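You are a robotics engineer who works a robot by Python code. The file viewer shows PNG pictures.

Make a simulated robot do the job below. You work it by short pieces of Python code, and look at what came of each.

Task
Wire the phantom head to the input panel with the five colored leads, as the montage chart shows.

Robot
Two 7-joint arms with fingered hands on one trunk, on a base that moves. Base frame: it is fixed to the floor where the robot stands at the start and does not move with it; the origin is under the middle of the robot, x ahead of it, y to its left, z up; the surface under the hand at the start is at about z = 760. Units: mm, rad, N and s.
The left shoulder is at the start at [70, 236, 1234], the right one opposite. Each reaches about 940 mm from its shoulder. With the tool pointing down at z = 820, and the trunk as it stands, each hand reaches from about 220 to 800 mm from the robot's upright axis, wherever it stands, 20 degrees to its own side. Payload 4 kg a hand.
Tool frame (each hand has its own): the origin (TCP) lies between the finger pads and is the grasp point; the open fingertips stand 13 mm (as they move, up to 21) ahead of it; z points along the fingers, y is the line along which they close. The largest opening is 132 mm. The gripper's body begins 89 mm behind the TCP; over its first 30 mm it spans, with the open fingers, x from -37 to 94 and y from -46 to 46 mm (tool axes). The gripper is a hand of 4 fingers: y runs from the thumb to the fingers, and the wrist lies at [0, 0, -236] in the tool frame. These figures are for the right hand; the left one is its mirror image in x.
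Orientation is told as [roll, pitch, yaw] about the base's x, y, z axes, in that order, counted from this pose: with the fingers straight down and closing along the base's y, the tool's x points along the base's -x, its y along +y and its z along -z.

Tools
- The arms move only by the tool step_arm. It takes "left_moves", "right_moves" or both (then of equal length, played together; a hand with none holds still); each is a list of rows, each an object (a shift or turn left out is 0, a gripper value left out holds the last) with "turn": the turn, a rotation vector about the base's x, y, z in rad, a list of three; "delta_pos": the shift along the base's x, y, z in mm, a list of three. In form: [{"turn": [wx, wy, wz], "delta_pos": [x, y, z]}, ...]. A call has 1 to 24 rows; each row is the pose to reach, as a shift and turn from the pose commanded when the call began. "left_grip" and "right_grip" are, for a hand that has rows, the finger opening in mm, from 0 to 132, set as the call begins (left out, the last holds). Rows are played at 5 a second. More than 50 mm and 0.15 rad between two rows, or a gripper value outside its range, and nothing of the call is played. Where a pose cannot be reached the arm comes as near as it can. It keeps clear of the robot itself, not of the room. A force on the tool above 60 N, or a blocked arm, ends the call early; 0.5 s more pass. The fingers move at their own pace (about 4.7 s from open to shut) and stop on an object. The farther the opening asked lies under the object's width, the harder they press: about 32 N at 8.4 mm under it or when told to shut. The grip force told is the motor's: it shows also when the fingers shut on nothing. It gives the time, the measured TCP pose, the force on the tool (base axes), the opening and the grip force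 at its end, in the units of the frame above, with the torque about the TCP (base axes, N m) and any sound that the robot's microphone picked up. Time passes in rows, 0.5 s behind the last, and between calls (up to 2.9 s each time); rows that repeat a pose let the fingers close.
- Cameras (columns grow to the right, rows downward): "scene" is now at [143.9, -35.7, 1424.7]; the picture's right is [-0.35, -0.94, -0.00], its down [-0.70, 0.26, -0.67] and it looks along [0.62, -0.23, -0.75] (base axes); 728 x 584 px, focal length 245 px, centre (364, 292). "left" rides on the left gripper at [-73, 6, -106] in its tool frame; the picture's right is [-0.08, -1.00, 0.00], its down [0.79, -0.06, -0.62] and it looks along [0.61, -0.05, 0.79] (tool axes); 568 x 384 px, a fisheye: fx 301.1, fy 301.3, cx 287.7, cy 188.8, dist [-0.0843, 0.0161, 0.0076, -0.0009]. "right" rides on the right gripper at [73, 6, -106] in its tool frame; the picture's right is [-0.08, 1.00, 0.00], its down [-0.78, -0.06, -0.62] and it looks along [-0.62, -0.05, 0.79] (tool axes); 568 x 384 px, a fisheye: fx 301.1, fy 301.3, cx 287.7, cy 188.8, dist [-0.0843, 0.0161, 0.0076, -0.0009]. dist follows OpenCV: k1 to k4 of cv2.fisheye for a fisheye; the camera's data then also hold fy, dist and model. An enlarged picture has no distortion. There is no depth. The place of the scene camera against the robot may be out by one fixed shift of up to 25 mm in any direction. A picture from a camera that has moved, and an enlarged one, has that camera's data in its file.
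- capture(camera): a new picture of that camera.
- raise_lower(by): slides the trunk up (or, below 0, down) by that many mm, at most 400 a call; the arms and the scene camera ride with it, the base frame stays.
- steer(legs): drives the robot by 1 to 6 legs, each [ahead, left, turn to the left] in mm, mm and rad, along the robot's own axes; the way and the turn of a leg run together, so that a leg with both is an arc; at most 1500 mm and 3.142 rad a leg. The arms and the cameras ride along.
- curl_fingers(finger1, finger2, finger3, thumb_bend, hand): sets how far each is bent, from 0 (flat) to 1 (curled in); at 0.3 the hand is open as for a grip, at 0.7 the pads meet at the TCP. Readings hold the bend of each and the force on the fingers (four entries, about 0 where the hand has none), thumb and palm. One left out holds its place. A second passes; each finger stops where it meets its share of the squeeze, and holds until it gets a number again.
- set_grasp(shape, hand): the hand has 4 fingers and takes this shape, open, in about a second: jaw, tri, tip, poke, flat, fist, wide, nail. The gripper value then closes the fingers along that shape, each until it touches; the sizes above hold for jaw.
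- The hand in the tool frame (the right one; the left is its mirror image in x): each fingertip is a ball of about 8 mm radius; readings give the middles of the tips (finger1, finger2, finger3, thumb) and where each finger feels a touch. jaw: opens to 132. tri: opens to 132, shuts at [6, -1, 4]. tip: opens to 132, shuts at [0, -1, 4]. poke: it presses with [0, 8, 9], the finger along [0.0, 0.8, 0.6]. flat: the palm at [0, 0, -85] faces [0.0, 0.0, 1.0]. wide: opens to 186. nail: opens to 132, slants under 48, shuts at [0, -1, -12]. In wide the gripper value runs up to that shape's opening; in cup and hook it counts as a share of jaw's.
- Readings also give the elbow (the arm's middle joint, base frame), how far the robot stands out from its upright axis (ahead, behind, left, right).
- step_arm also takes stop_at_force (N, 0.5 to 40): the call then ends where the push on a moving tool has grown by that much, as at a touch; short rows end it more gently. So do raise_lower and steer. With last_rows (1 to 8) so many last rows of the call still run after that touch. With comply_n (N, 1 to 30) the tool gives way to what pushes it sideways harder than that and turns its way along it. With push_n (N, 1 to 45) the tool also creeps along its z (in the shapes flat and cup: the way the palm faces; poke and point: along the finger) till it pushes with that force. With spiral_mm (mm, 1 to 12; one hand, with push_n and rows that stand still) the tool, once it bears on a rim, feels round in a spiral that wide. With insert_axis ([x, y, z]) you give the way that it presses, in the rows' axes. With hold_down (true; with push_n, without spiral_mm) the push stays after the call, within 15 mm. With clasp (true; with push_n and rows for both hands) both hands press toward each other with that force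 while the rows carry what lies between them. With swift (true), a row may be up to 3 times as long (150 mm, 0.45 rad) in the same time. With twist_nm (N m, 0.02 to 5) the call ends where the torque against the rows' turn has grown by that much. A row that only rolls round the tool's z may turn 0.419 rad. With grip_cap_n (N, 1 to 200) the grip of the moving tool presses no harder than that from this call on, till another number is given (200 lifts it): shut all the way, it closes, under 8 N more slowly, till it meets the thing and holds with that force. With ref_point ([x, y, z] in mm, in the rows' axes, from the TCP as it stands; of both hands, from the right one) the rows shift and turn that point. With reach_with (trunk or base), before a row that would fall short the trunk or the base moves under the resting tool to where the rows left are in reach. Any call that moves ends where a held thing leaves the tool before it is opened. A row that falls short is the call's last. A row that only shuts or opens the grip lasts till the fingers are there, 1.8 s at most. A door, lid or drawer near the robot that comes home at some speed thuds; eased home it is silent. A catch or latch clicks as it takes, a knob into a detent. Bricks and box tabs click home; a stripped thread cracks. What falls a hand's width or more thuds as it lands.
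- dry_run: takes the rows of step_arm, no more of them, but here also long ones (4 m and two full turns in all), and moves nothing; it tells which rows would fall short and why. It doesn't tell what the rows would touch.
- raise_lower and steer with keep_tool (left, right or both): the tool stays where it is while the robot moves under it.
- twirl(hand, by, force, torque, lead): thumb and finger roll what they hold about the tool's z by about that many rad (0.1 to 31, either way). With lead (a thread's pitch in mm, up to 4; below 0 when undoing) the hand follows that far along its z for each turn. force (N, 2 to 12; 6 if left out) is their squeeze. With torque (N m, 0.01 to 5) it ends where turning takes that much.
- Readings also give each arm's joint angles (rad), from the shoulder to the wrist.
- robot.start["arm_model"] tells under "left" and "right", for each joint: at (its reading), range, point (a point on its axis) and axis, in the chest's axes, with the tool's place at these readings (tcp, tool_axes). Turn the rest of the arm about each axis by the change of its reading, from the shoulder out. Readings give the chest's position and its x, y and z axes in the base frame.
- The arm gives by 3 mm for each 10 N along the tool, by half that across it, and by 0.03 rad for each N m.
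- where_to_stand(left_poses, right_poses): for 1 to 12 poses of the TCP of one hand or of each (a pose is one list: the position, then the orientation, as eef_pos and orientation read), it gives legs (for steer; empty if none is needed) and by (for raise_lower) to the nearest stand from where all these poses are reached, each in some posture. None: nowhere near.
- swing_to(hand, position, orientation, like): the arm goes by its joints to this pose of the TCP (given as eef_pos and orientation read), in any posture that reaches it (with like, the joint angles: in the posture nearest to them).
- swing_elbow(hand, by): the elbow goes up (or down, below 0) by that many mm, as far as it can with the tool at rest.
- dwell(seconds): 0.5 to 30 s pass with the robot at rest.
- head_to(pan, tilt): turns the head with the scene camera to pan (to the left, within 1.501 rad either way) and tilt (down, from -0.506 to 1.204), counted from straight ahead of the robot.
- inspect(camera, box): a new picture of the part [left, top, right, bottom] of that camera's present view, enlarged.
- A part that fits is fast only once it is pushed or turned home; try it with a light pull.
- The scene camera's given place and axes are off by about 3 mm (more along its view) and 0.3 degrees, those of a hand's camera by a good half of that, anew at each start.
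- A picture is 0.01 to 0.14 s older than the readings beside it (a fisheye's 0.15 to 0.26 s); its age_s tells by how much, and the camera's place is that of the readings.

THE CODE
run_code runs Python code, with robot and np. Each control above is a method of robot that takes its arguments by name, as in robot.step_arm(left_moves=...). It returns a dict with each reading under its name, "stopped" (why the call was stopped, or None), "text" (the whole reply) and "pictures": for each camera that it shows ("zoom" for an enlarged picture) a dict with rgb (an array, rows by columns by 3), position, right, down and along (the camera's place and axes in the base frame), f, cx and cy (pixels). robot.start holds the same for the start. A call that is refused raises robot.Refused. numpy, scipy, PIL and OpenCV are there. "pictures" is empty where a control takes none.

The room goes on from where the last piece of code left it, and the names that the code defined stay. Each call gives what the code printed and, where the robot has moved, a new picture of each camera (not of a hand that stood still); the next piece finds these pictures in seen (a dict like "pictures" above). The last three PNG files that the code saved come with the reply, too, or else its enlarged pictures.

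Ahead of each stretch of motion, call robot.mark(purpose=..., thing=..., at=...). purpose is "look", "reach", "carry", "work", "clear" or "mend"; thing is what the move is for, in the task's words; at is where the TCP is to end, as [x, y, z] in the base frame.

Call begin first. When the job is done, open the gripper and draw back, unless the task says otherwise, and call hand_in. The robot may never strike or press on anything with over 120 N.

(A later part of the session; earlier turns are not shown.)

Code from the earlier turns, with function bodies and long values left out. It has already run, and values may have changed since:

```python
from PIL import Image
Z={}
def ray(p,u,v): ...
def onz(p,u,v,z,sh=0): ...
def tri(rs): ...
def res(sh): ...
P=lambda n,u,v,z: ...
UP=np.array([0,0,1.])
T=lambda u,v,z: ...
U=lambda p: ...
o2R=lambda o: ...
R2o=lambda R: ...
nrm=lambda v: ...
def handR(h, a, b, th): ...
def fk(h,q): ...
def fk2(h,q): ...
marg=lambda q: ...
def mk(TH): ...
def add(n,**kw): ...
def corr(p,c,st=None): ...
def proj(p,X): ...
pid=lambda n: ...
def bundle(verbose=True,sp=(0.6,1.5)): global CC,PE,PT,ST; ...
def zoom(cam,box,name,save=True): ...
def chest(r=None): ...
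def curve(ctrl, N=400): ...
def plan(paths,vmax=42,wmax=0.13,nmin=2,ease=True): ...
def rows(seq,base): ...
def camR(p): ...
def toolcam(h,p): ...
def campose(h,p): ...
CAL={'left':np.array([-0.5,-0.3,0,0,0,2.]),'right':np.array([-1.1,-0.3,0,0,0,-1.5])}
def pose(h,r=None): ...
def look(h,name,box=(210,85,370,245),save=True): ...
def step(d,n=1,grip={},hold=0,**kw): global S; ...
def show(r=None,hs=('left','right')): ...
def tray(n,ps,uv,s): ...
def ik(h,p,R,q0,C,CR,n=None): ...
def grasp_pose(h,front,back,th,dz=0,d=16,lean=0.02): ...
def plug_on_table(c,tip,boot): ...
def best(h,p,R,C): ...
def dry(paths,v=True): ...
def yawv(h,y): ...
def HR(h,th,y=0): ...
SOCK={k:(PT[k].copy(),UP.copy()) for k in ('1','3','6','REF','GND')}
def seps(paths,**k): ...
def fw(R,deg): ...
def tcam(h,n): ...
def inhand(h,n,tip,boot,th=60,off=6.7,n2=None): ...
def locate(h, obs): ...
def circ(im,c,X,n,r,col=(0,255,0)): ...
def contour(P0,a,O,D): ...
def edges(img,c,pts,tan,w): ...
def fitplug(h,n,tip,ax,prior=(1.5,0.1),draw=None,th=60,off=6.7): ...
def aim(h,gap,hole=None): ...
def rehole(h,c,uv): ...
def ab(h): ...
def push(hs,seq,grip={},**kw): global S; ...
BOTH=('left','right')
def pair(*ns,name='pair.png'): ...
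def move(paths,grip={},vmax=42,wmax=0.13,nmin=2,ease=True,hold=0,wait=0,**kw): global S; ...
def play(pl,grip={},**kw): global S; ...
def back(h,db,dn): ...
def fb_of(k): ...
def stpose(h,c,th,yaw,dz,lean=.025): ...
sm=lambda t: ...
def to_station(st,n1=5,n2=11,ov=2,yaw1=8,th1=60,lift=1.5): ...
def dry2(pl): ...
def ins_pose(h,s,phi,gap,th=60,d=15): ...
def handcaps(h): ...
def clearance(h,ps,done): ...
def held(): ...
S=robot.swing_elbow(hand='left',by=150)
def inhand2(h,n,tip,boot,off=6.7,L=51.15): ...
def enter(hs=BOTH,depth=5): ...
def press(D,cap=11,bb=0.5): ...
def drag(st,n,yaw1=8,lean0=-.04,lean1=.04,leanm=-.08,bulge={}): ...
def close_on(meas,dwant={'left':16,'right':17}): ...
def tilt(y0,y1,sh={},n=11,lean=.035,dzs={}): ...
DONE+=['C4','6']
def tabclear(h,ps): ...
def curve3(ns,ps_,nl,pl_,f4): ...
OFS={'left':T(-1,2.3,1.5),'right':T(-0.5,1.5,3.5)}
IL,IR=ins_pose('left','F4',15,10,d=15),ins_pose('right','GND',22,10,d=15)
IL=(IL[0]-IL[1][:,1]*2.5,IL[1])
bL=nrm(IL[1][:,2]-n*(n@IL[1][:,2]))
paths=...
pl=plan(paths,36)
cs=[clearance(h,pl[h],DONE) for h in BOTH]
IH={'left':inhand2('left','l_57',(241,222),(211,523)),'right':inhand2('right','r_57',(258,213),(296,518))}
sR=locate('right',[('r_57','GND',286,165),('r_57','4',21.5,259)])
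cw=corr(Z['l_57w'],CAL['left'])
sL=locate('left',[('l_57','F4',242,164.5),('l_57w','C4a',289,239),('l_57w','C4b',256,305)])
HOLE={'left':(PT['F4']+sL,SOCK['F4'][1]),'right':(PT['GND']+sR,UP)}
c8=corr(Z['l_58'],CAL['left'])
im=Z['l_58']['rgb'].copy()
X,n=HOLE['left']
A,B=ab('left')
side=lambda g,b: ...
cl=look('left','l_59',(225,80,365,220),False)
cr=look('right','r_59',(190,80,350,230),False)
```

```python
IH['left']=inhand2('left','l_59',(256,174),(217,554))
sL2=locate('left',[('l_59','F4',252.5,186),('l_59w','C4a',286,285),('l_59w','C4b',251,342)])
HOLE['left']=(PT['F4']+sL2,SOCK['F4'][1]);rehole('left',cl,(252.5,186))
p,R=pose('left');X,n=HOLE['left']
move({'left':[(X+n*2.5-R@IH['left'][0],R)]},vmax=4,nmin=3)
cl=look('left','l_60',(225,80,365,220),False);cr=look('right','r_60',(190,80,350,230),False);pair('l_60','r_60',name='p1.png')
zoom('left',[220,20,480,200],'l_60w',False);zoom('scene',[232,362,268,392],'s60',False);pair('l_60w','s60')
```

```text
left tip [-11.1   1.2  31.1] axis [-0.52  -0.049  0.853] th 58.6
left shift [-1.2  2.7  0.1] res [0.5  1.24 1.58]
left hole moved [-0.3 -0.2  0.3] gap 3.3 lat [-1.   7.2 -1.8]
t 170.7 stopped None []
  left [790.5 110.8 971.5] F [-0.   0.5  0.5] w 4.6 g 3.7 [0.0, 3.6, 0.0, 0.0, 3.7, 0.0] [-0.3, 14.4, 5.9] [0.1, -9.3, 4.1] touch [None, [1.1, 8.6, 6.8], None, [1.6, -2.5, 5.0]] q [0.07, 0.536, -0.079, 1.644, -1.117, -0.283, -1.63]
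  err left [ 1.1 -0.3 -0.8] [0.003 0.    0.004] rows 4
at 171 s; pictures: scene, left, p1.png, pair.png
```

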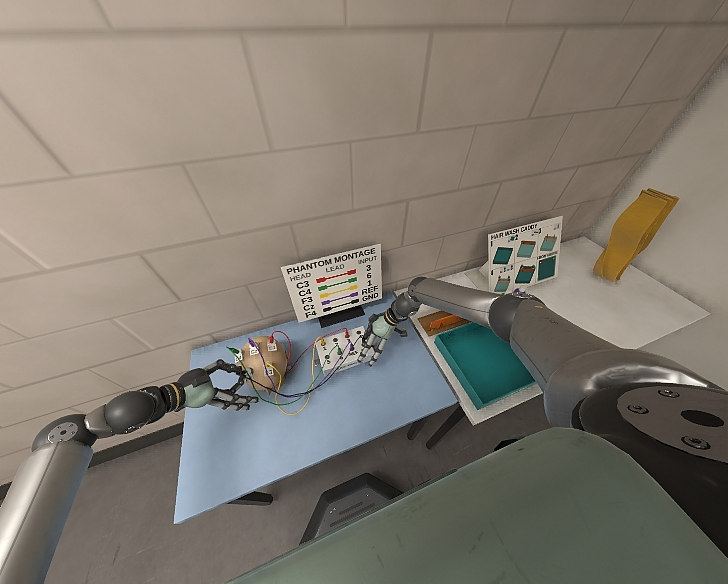

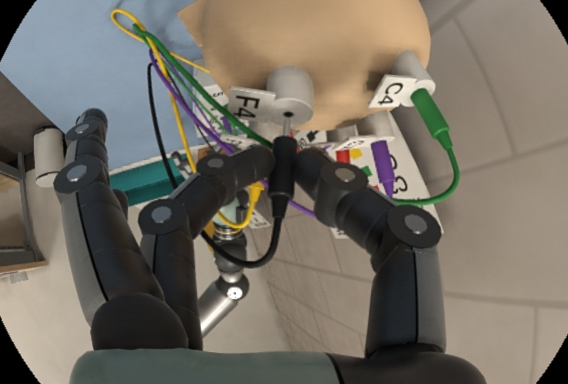

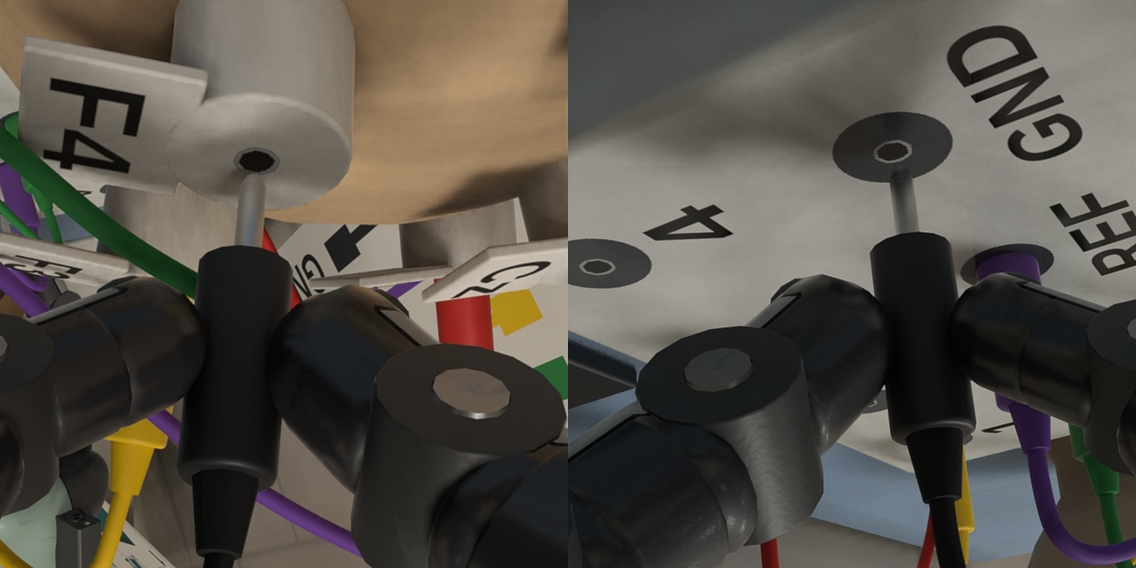

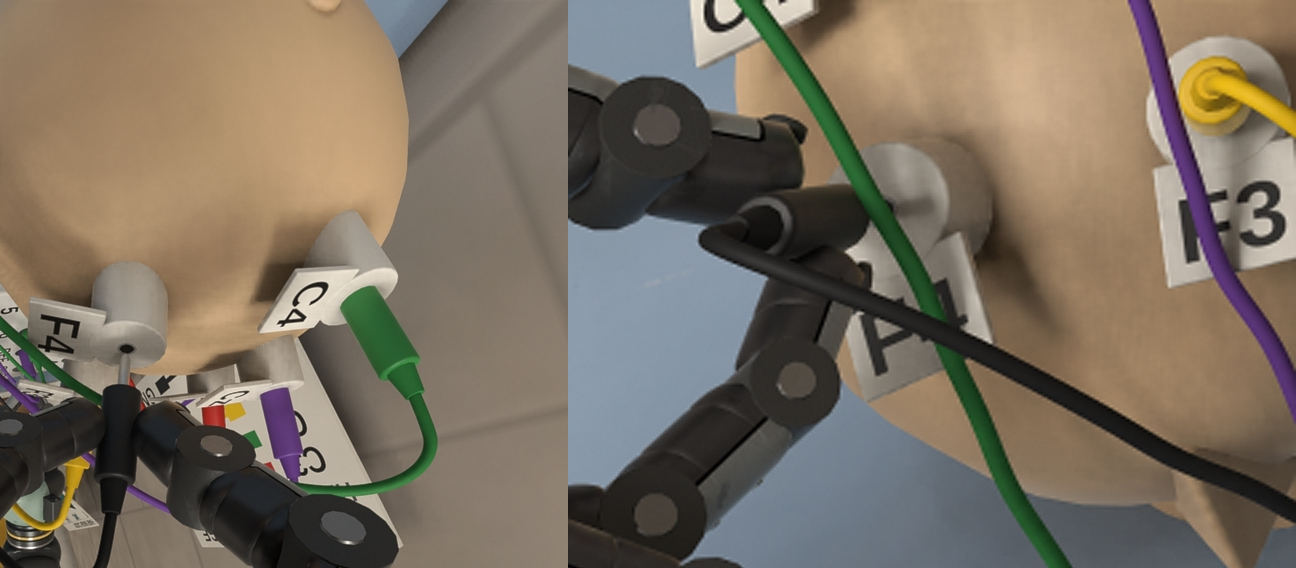

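```python
IH={'left':inhand2('left','l_60',(255.5,173.5),(217,554)),'right':inhand2('right','r_60',(332,170),(375,497))}
sL=locate('left',[('l_60','F4',257,160),('l_60w','C4a',294,269),('l_60w','C4b',258,331)])
sR=locate('right',[('r_60','GND',324.5,151.5),('r_60','4',30,266.5)])
HOLE={'left':(PT['F4']+sL,SOCK['F4'][1]),'right':(PT['GND']+sR,UP)}
rehole('left',cl,(257,160));rehole('right',cr,(324.5,151.5))
robot.mark(purpose='work',thing='black lead',at=list(aim('left',-14)[0]))
enter()
cl=look('left','l_61',(225,80,365,220),False);cr=look('right','r_61',(220,80,360,220),False);pair('l_61','r_61')
```

```text
left tip [-11.1   1.3  31.1] axis [-0.522 -0.048  0.851] th 58.5
right tip [11.8 -2.8 31.7] axis [ 0.528 -0.078  0.846] th 58.0
left shift [ 0.1  1.9 -0.1] res [0.59 1.5  1.78]
right shift [0.3 2.1 3.1] res [0.05 0.05]
left hole moved [-0.3 -0.3  0.4] gap 3.3 lat [-0.3  1.5 -0.4]
right hole moved [ 0. -0. -0.] gap 3.1 lat [-0.4  1.   0. ]
t 172.3 stopped None []
  left [792.6 108.1 965.1] F [-0.7  0.6  2.5] w 4.7 g 3.7 [0.0, 3.7, 0.1, 0.0, 4.2, 0.0] [-0.3, 14.4, 5.9] [0.1, -9.3, 4.1] touch [None, [1.4, 7.6, 6.6], None, [2.4, -2.7, 5.2]] q [0.079, 0.527, -0.091, 1.616, -1.103, -0.281, -1.651]
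  right [ 831.5 -291.3  839.2] F [-0.2  0.2  1.6] w 8.4 g 3.0 [0.0, 2.5, 0.0, 0.0, 2.7, 0.0] [-0.4, 9.4, 4.1] [-0.6, -14.4, 4.1] touch [None, [-1.8, 4.0, 4.8], None, [-2.2, -7.7, 6.1]] q [0.812, 0.627, -1.293, 0.911, -0.815, 0.222, -1.073]
  err left [-1.5 -0.8 -0.5] [-0.002 -0.001 -0.   ] rows 6
  err right [-2.8 -0.  -0.1] [-0.001 -0.001  0.   ] rows 6
at 172 s; pictures: scene, right, left, pair.png
```

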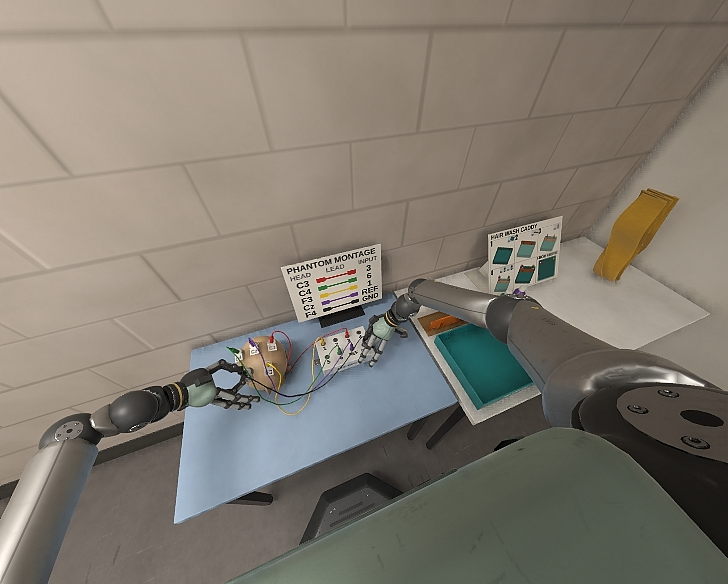

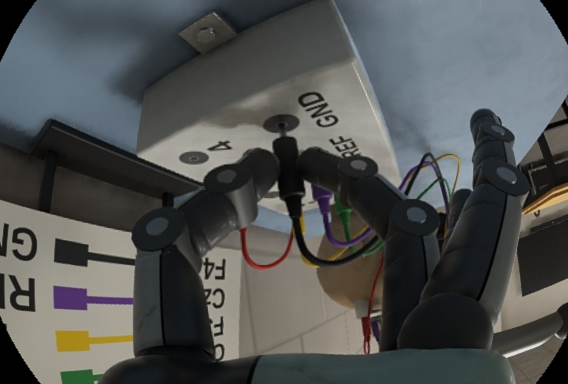

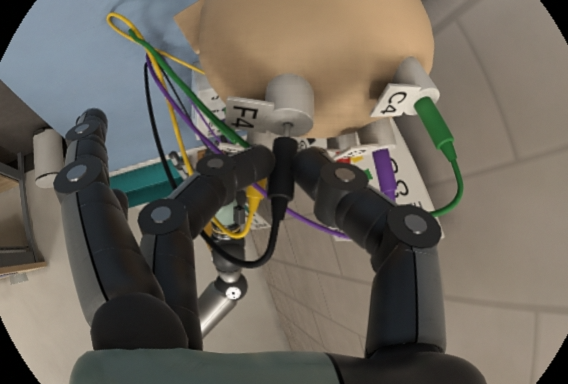

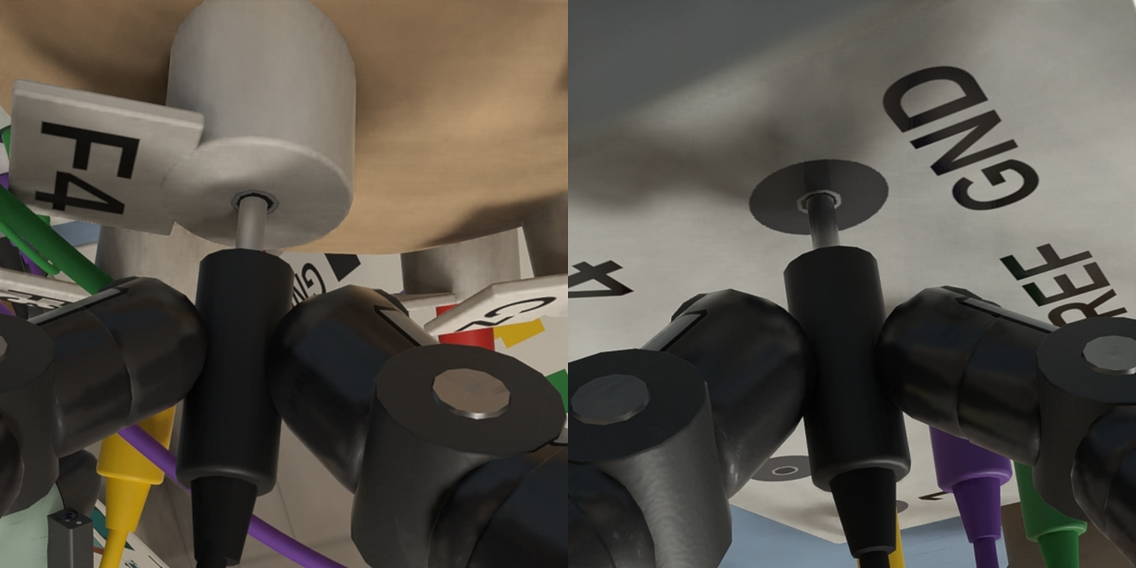

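```python
press({'left':16.4,'right':17.2})
cl=look('left','l_62',(225,80,365,220),False);cr=look('right','r_62',(220,80,360,220),False);pair('l_62','r_62')
```

```text
t 174.2 stopped None ['heard: snap']
  left [798.7 105.1 955. ] F [-3.7  4.1  9. ] w 6.1 g 10.6 [0.0, 12.3, 0.0, 0.0, 13.3, 0.0] [-0.3, 14.4, 5.9] [0.0, -8.4, 1.9] touch [None, [1.5, 8.9, 6.0], None, [2.2, -1.9, 4.2]] q [0.11, 0.517, -0.117, 1.553, -1.089, -0.271, -1.684]
  right [ 832.1 -291.5  825.5] F [-2.4 -5.4  9.8] w 9.7 g 10.5 [0.1, 10.9, 0.0, 0.1, 10.3, 0.0] [-1.1, 7.4, 2.3] [0.1, -10.8, 1.9] touch [None, [-4.5, 4.4, 8.7], None, [-3.2, -5.3, 4.2]] q [0.815, 0.581, -1.316, 0.815, -0.798, 0.264, -1.105]
   left F a,b,y [-10.3  -2.4  -0.7]
   right F a,b,y [-9.8 -5.8  0.9]
at 174 s; pictures: scene, right, left, pair.png
```

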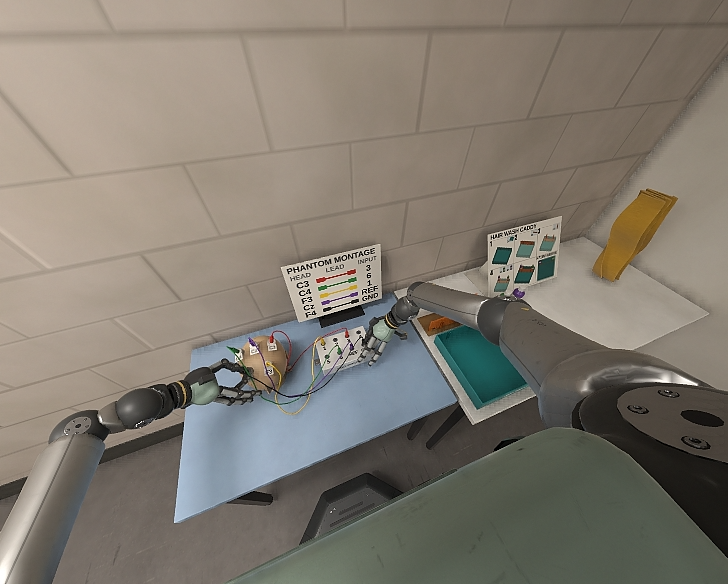

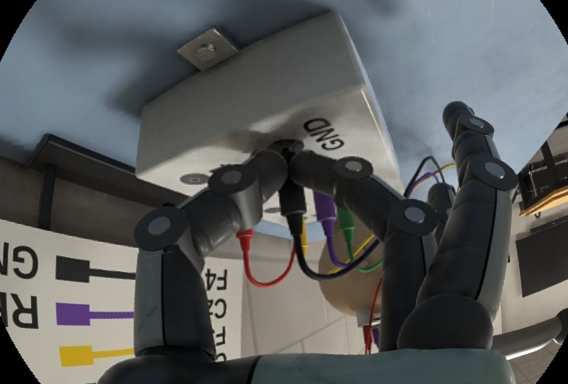

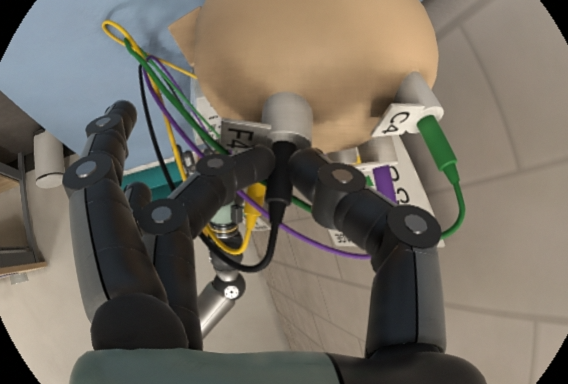

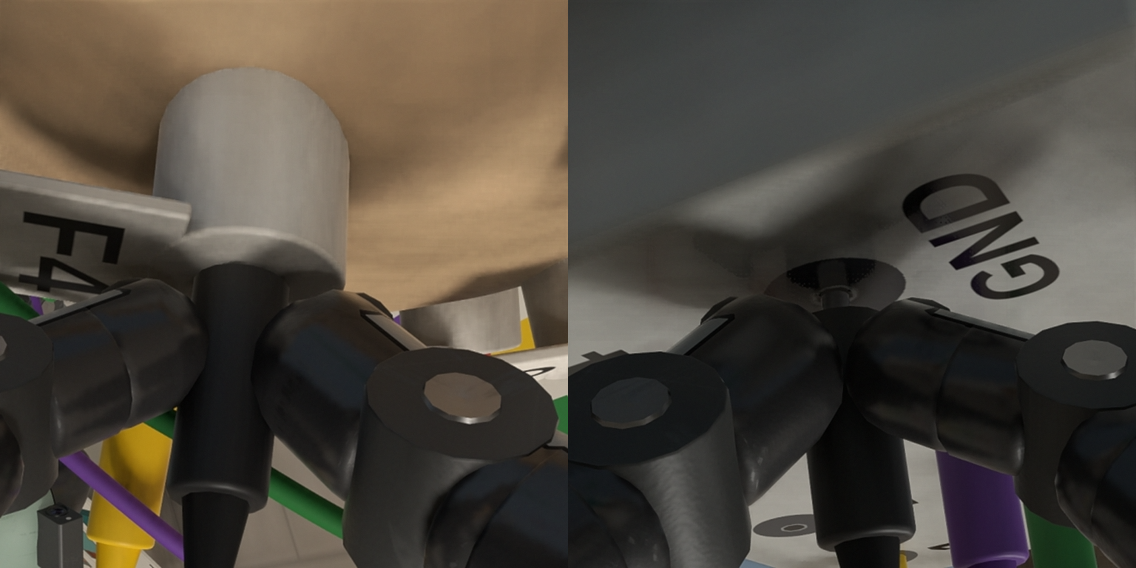

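```python
robot.mark(purpose='mend',thing='black lead',at=list(pose('right')[0]+UP*8))
push(BOTH,{'left':[(.8,-.2),(1.6,-.4),(1.6,-.4),(-1,-.5),(-3,-.5)],'right':[(-2,-1),(-5,-1),(-9,1),(-12,3.5),(-13,5)]},grip={'right':20})
cl=look('left','l_63',(225,80,365,220),False);cr=look('right','r_63',(220,90,360,230),False);pair('l_63','r_63',name='p1.png')
zoom('right',[170,100,350,230],'r_63w');
```

```text
t 176.4 stopped None []
  left [798.9 105.4 955. ] F [-2.2  3.1  5.5] w 6.6 g 11.7 [0.0, 12.2, 0.0, 0.1, 12.7, 0.1] [0.4, 13.0, 5.9] [0.0, -8.4, 1.9] touch [None, [0.6, 8.0, 6.5], None, [1.6, -1.9, 5.0]] q [0.105, 0.52, -0.117, 1.564, -1.089, -0.272, -1.679]
  right [ 832.1 -286.9  834.3] F [-1.  -1.4 -0.7] w 19.8 g 0.0 [0.0, 0.0, 0.0, 0.1, 0.1, 0.0] [0.1, 14.9, 3.8] [0.5, -18.4, 2.8] touch None q [0.813, 0.606, -1.3, 0.883, -0.808, 0.227, -1.079]
   left F a,b,y [-6.3 -2.  -0.6]
   right F a,b,y [ 0.7 -1.7  0.4]
at 176 s; pictures: scene, right, p1.png, r_63w.png
```

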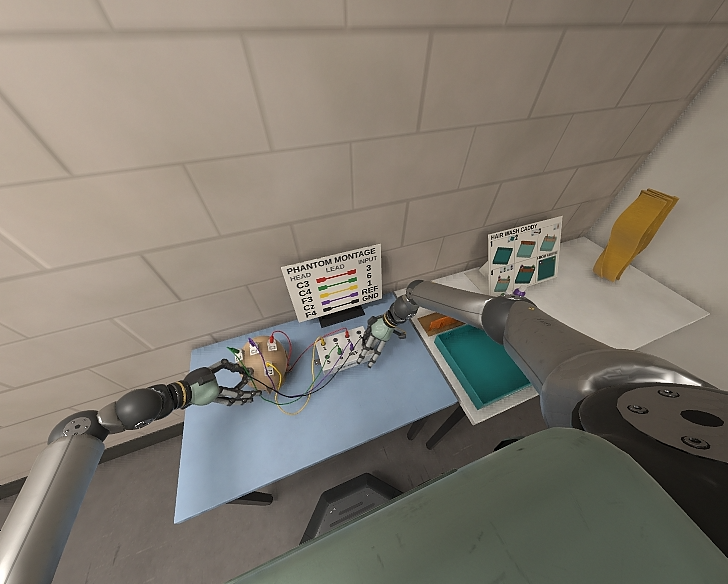

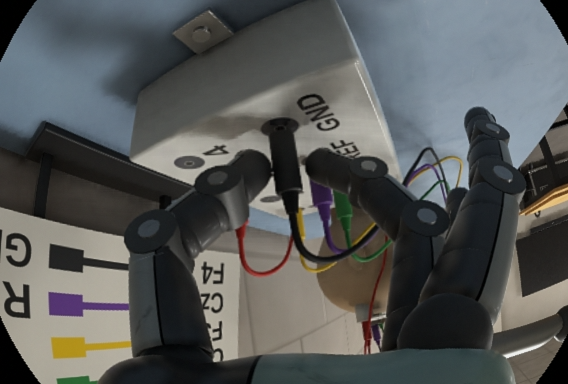

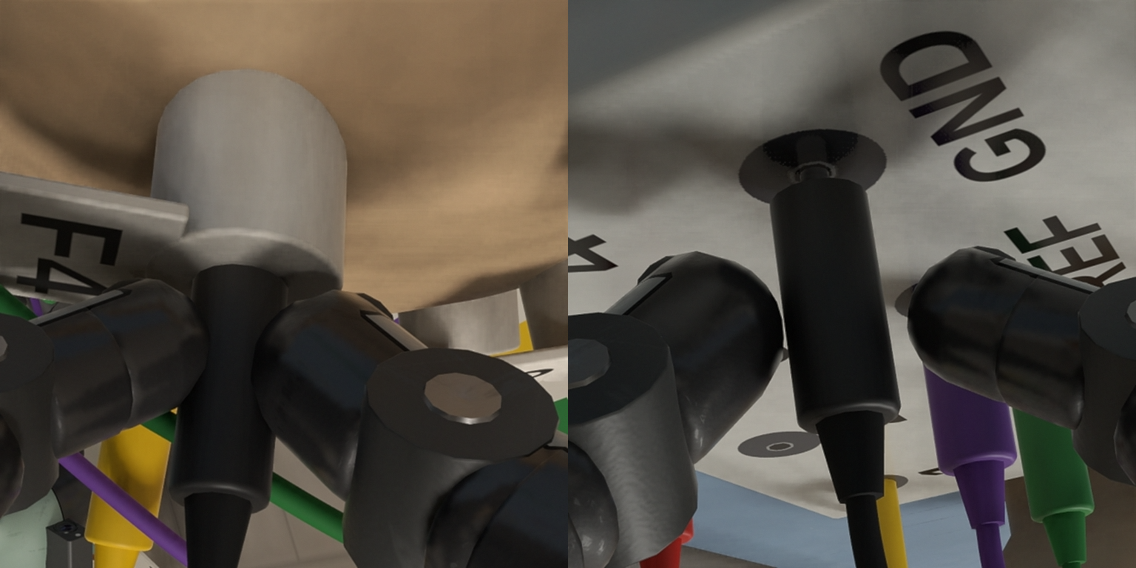

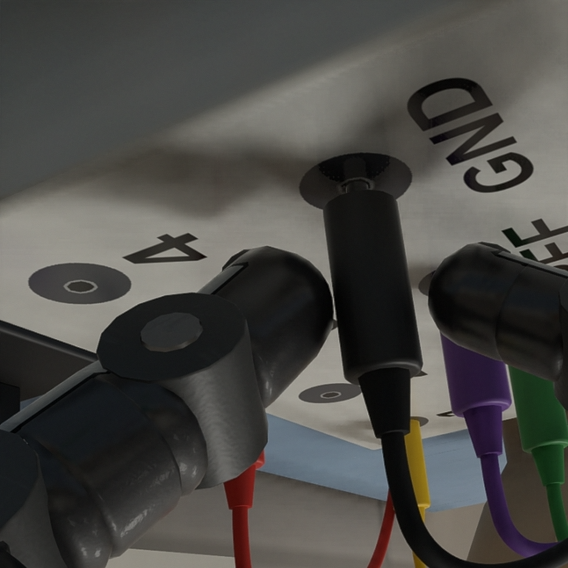

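```python
sR=locate('right',[('r_63','GND',246.5,170.5),('r_63w','4',80.5,286),('r_63','2',210.5,446.5)])
HOLE['right']=(PT['GND']+sR,UP);p,R=pose('right');e=HOLE['right'][0]-(p+R@np.array([0,-1.7,4.0]));A,B=ab('right');print(e@A,e@B,e@R[:,1])
lat=e*[1,1,0]
step({'right':lat},n=1,hold=3,grip={'right':0},grip_cap_n=14)
look('right','r_64',(220,80,360,220),False)
robot.mark(purpose='work',thing='black lead',at=list(p+lat-UP*4.3))
sep=S['right_fingertips'][1][1]-S['right_fingertips'][3][1];print(sep)
if sep>22.5:
    push(BOTH,{'left':[(1,-.5),(2,-.8),(3,-.9),(4,-.9),(4.8,-.9)],'right':[(2.5,0),(5,0),(7.2,0),(9,0),(10.5,0)]})
cl=look('left','l_65',(225,80,365,220),False);cr=look('right','r_65',(220,80,360,220),False);pair('l_65','r_65')
```

```text
right shift [-1.   1.6  3.2] res [0.24 0.2  0.25]
19.766094146931096 0.14288025718657077 -1.761023745169684
t 178.5 stopped None []
  right [ 834.2 -286.6  834. ] F [ 1.7 -0.1 -0.7] w 7.4 g 14.2 [0.0, 12.4, 0.0, 0.0, 13.8, 0.0] [0.3, 10.2, 4.7] [0.2, -13.6, 3.0] touch [None, [0.6, 5.4, 3.7], None, [0.1, -6.6, 4.2]] q [0.815, 0.602, -1.3, 0.878, -0.808, 0.229, -1.079]
23.799999999999997
t 179.8 stopped None ['heard: snap']
  left [797.5 106.1 953.9] F [-3.8  3.2 12.5] w 6.9 g 11.2 [0.0, 13.5, 0.0, 0.1, 13.2, 0.0] [-0.1, 13.1, 5.3] [0.1, -9.2, 3.4] touch [None, [1.1, 7.5, 7.2], None, [2.3, -3.1, 4.2]] q [0.11, 0.518, -0.12, 1.548, -1.084, -0.264, -1.689]
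  right [ 834.9 -284.7  828.3] F [ 1.2 -0.5  8.8] w 7.8 g 14.0 [0.0, 14.6, 0.0, 0.0, 16.1, 0.1] [0.3, 10.2, 4.7] [0.8, -13.0, 2.9] touch [None, [0.1, 4.8, 4.3], None, [-0.2, -6.4, 4.2]] q [0.817, 0.576, -1.312, 0.824, -0.798, 0.253, -1.096]
   left F a,b,y [-13.3  -0.7  -1.5]
   right F a,b,y [-8.8 -0.1 -0.6]
at 180 s; pictures: scene, right, pair.png
```

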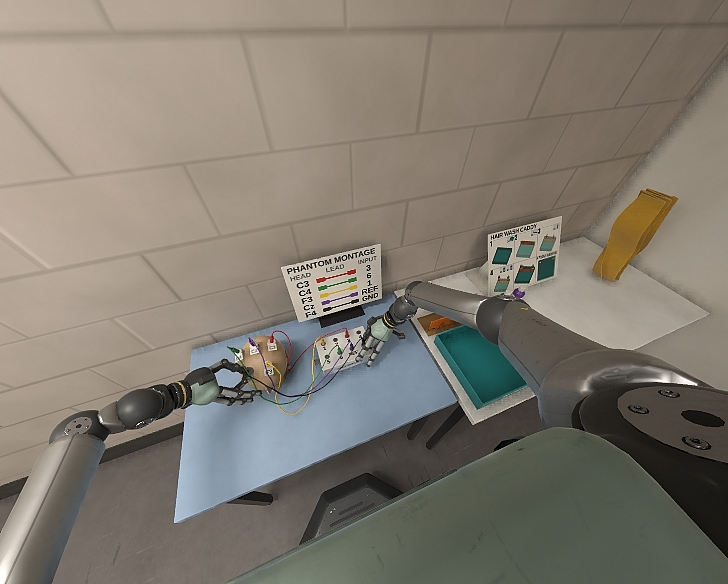

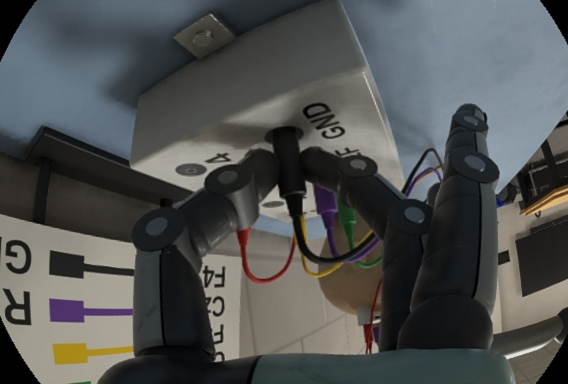

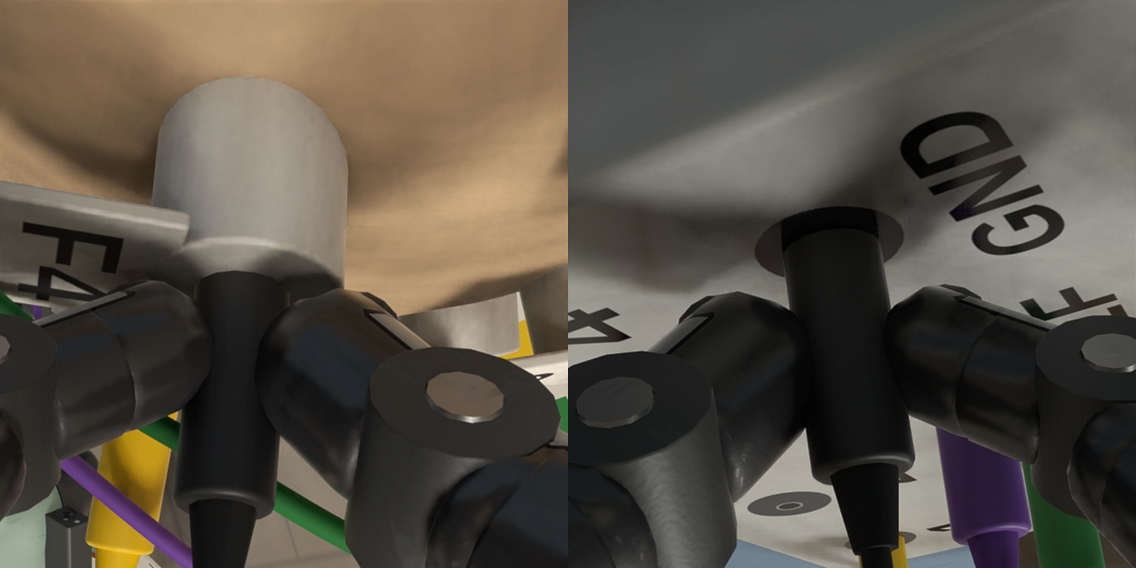

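```python
push(BOTH,{'left':[(-1,0),(-3,0),(-5,0),(-7.5,-.2),(-9.6,-.3)],'right':[(1.2,0),(2.3,0),(2.3,0),(-2,0),(-6.0,0)]})
cl=look('left','l_66',(225,80,365,220),False);cr=look('right','r_66',(220,80,360,220),False);pair('l_66','r_66')
zoom('scene',[205,315,395,425],'s66');
```

```text
t 181.2 stopped None []
  left [796.7 107.7 956. ] F [ 2.   0.6 -3.3] w 4.8 g 8.2 [0.0, 4.4, 0.0, 0.1, 5.9, 0.1] [0.0, 12.9, 5.6] [0.2, -10.4, 3.8] touch [None, [1.8, 7.1, 6.0], None, [2.2, -4.2, 4.6]] q [0.093, 0.527, -0.112, 1.583, -1.089, -0.272, -1.667]
  right [ 834.7 -286.2  830.4] F [ 1.9 -1.2 -0.5] w 7.8 g 13.6 [0.0, 12.3, 0.1, 0.1, 15.1, 0.1] [0.3, 10.2, 4.7] [0.8, -13.0, 2.9] touch [None, [0.7, 5.2, 4.5], None, [0.5, -7.2, 4.1]] q [0.81, 0.597, -1.304, 0.869, -0.801, 0.229, -1.082]
   left F a,b,y [ 3.7 -1.1 -0.9]
   right F a,b,y [ 0.5 -0.6 -2.3]
at 181 s; pictures: scene, pair.png, s66.png
```

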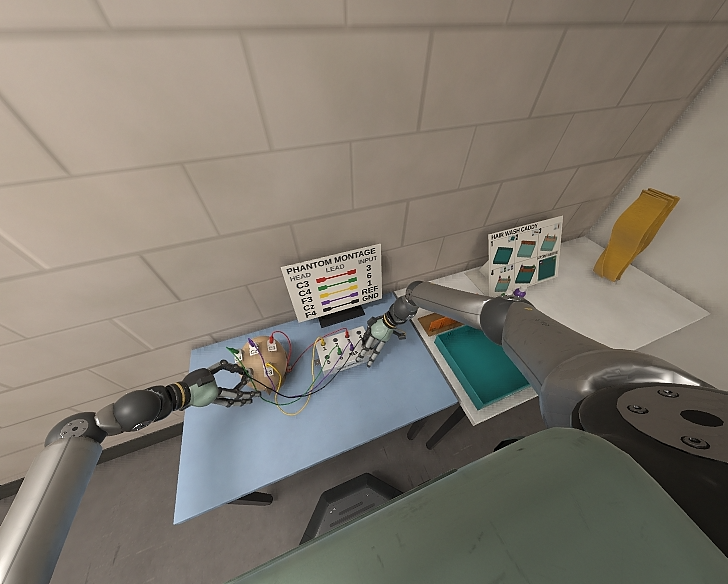

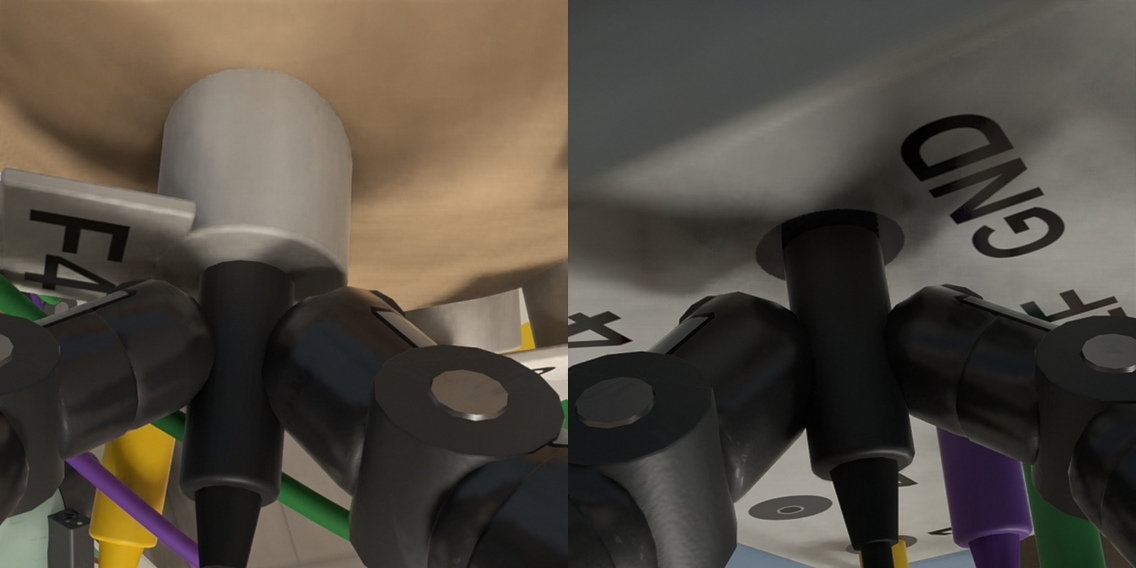

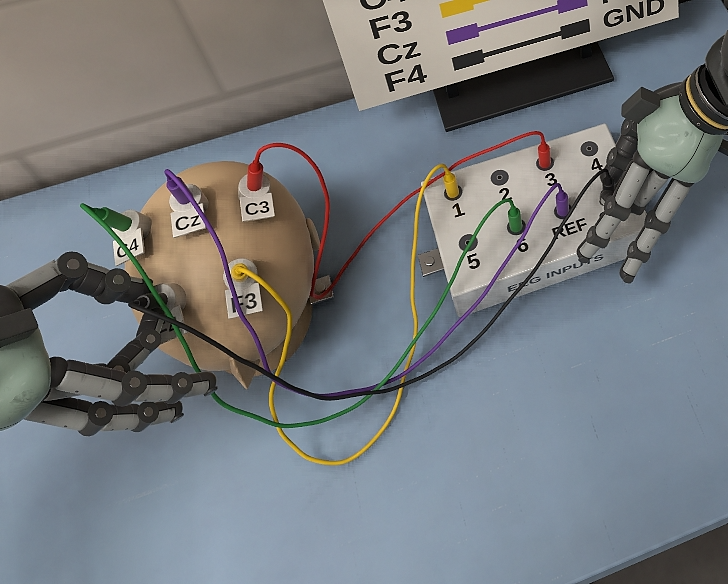

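```python
push(['right'],[(-1.4,0)])
look('right','r_67',(220,80,360,220),False)
paths={'left':[back('left',50,25),(T(700,270,1040),fw(HR('left',-35,-8),22))],'right':[back('right',45,40),(T(750,-420,950),HR('right',-28,-22))]}
robot.mark(purpose='clear',thing='black lead',at=list(paths['left'][-1][0]))
if 'every' in dry(paths):
    move(paths,grip={'left':60,'right':60},wait=2,vmax=30,grip_cap_n=200)
zoom('scene',[215,305,390,430],'s68')
for h,ks in (('left',('F3','F4','C3','C4','Cz')),('right',('1','3','6','REF','GND'))):
    c=robot.capture(camera=h)['pictures'][h];uv=np.array([proj(corr(c,CAL[h]),PT[k]+UP*z) for k in ks for z in (0,40)]);lo=np.maximum(uv.min(0)-18,0);hi=np.minimum(uv.max(0)+18,[568,384])
    zoom(h,[*lo,*hi],h[0]+'_68')
```

```text
t 181.8 stopped None []
  right [ 834.5 -286.1  830.6] F [ 2.1 -0.8 -0.1] w 7.8 g 14.3 [0.1, 12.3, 0.0, 0.0, 14.8, 0.0] [0.3, 10.2, 4.7] [0.8, -13.0, 2.9] touch [None, [0.1, 4.8, 3.9], None, [0.3, -7.0, 3.7]] q [0.81, 0.599, -1.304, 0.869, -0.801, 0.229, -1.082]
   right F a,b,y [ 0.1 -0.2 -2.3]
rows 7 every row is in reach
t 186.5 stopped None []
  left [ 699.7  269.1 1041.5] F [ 0.4 -0.6 -0.2] w 59.5 g 0.1 [0.1, 0.0, 0.1, 0.1, 0.0, 0.1] [-0.6, 38.4, 5.2] [-0.2, -39.5, 4.8] touch None q [-0.302, 0.937, 0.278, 1.888, -1.201, 0.005, -1.534]
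  right [ 747.  -419.6  950.2] F [0.1 1.  0.3] w 59.8 g 0.1 [0.1, 0.0, 0.1, 0.1, 0.0, 0.0] [0.4, 38.4, 5.3] [-0.1, -39.8, 3.4] touch None q [0.747, 1.171, -1.182, 1.545, -0.887, 0.124, -0.969]
  err left [-0.3 -0.9  1.5] [-0.005 -0.006 -0.003] rows 11
  err right [-3.   0.4  0.2] [ 0.001 -0.002  0.006] rows 11
at 187 s; pictures: scene, right, left, s68.png, l_68.png, r_68.png
```

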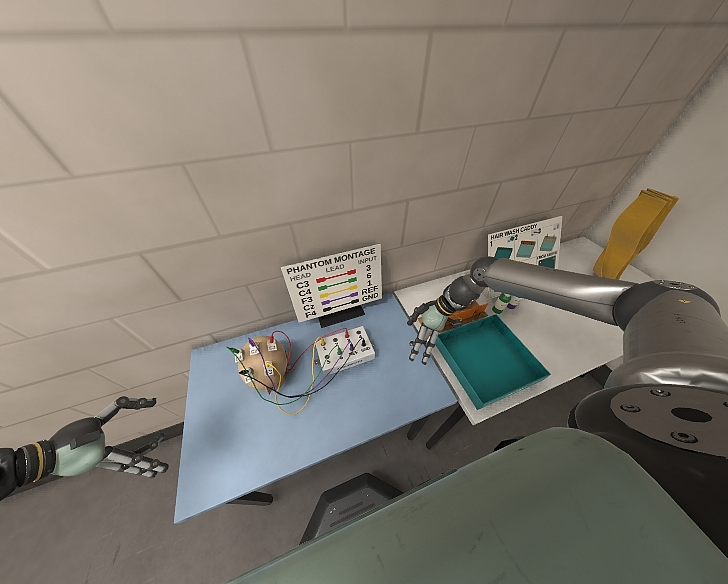

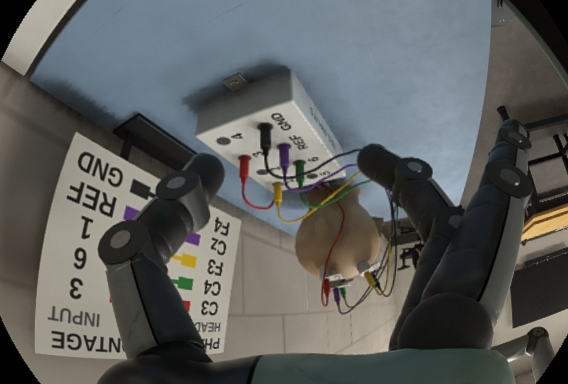

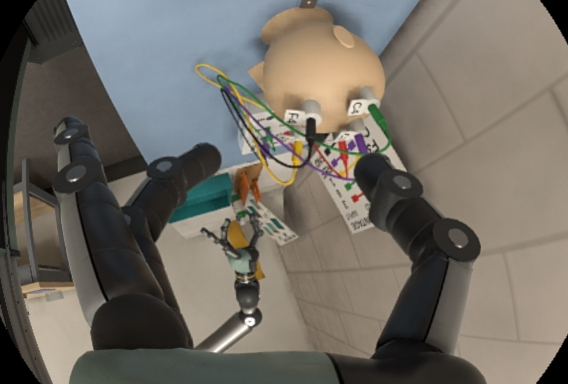

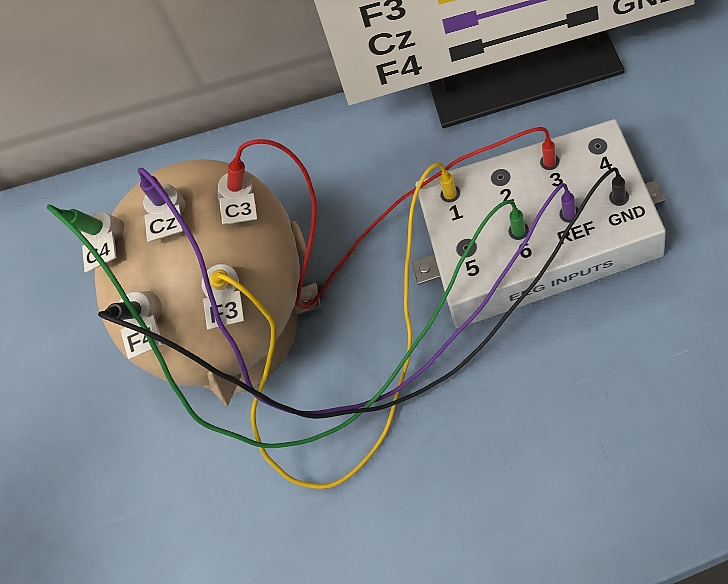

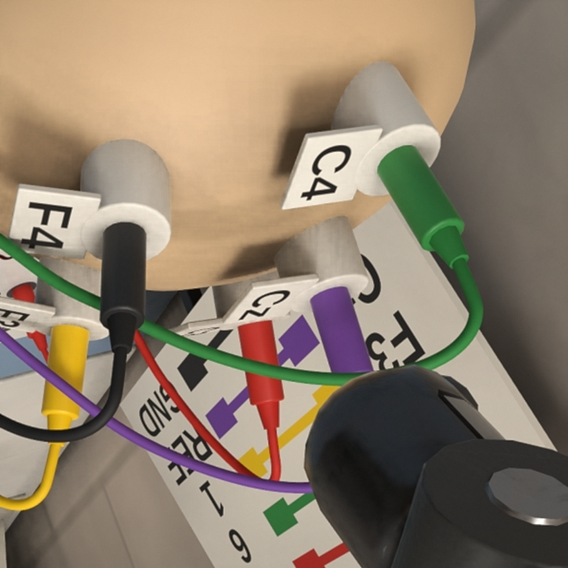

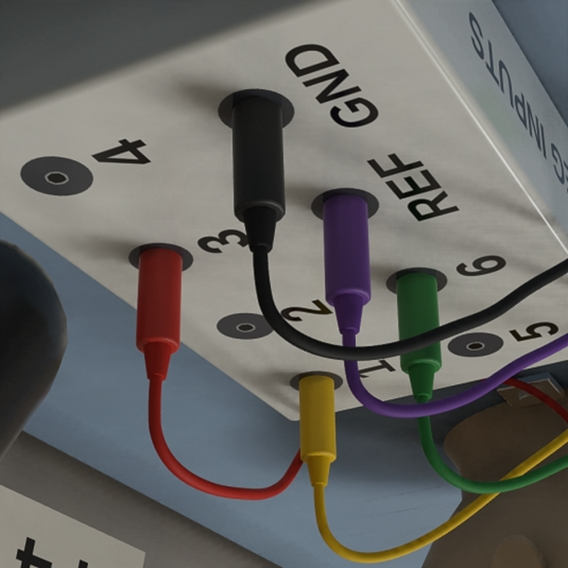

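```python
zoom('right',[312,255,392,315],'r_69');zoom('right',[232,112,312,195],'r_70');zoom('scene',[222,328,292,388],'s70');
```

```text
at 187 s; pictures: r_69.png, r_70.png, s70.png
```

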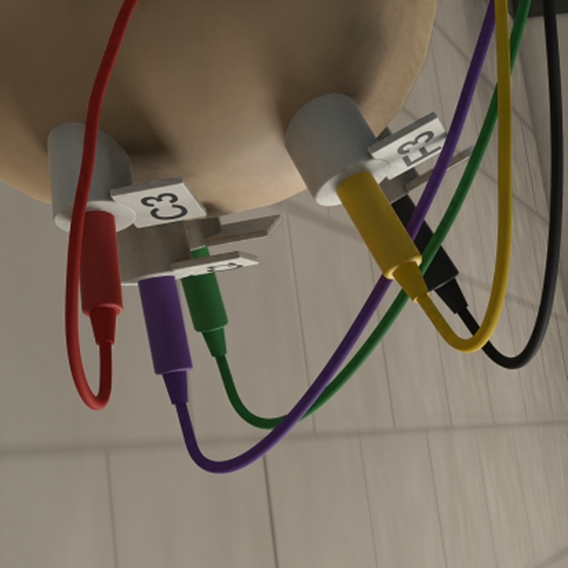

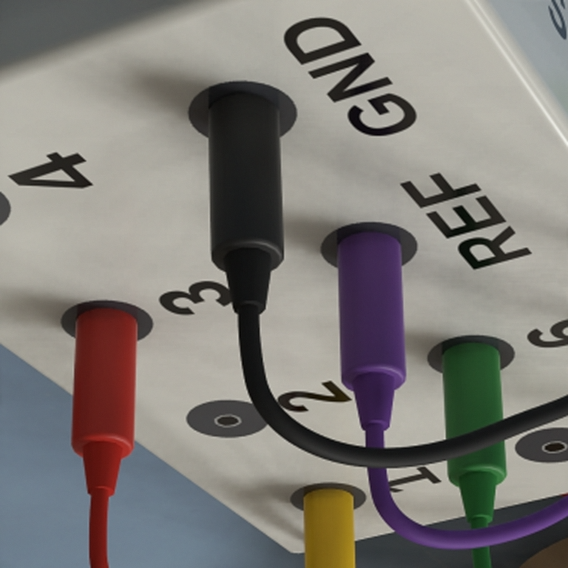

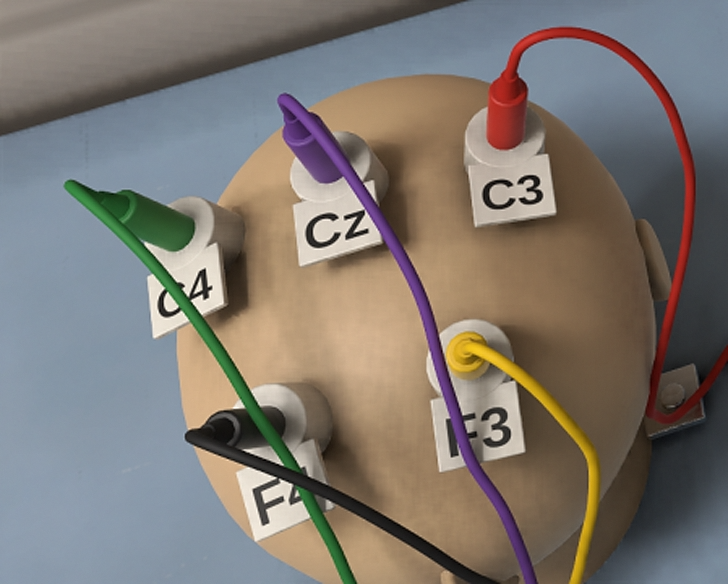

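Request:
hand_in()

```text
Handed in.
```

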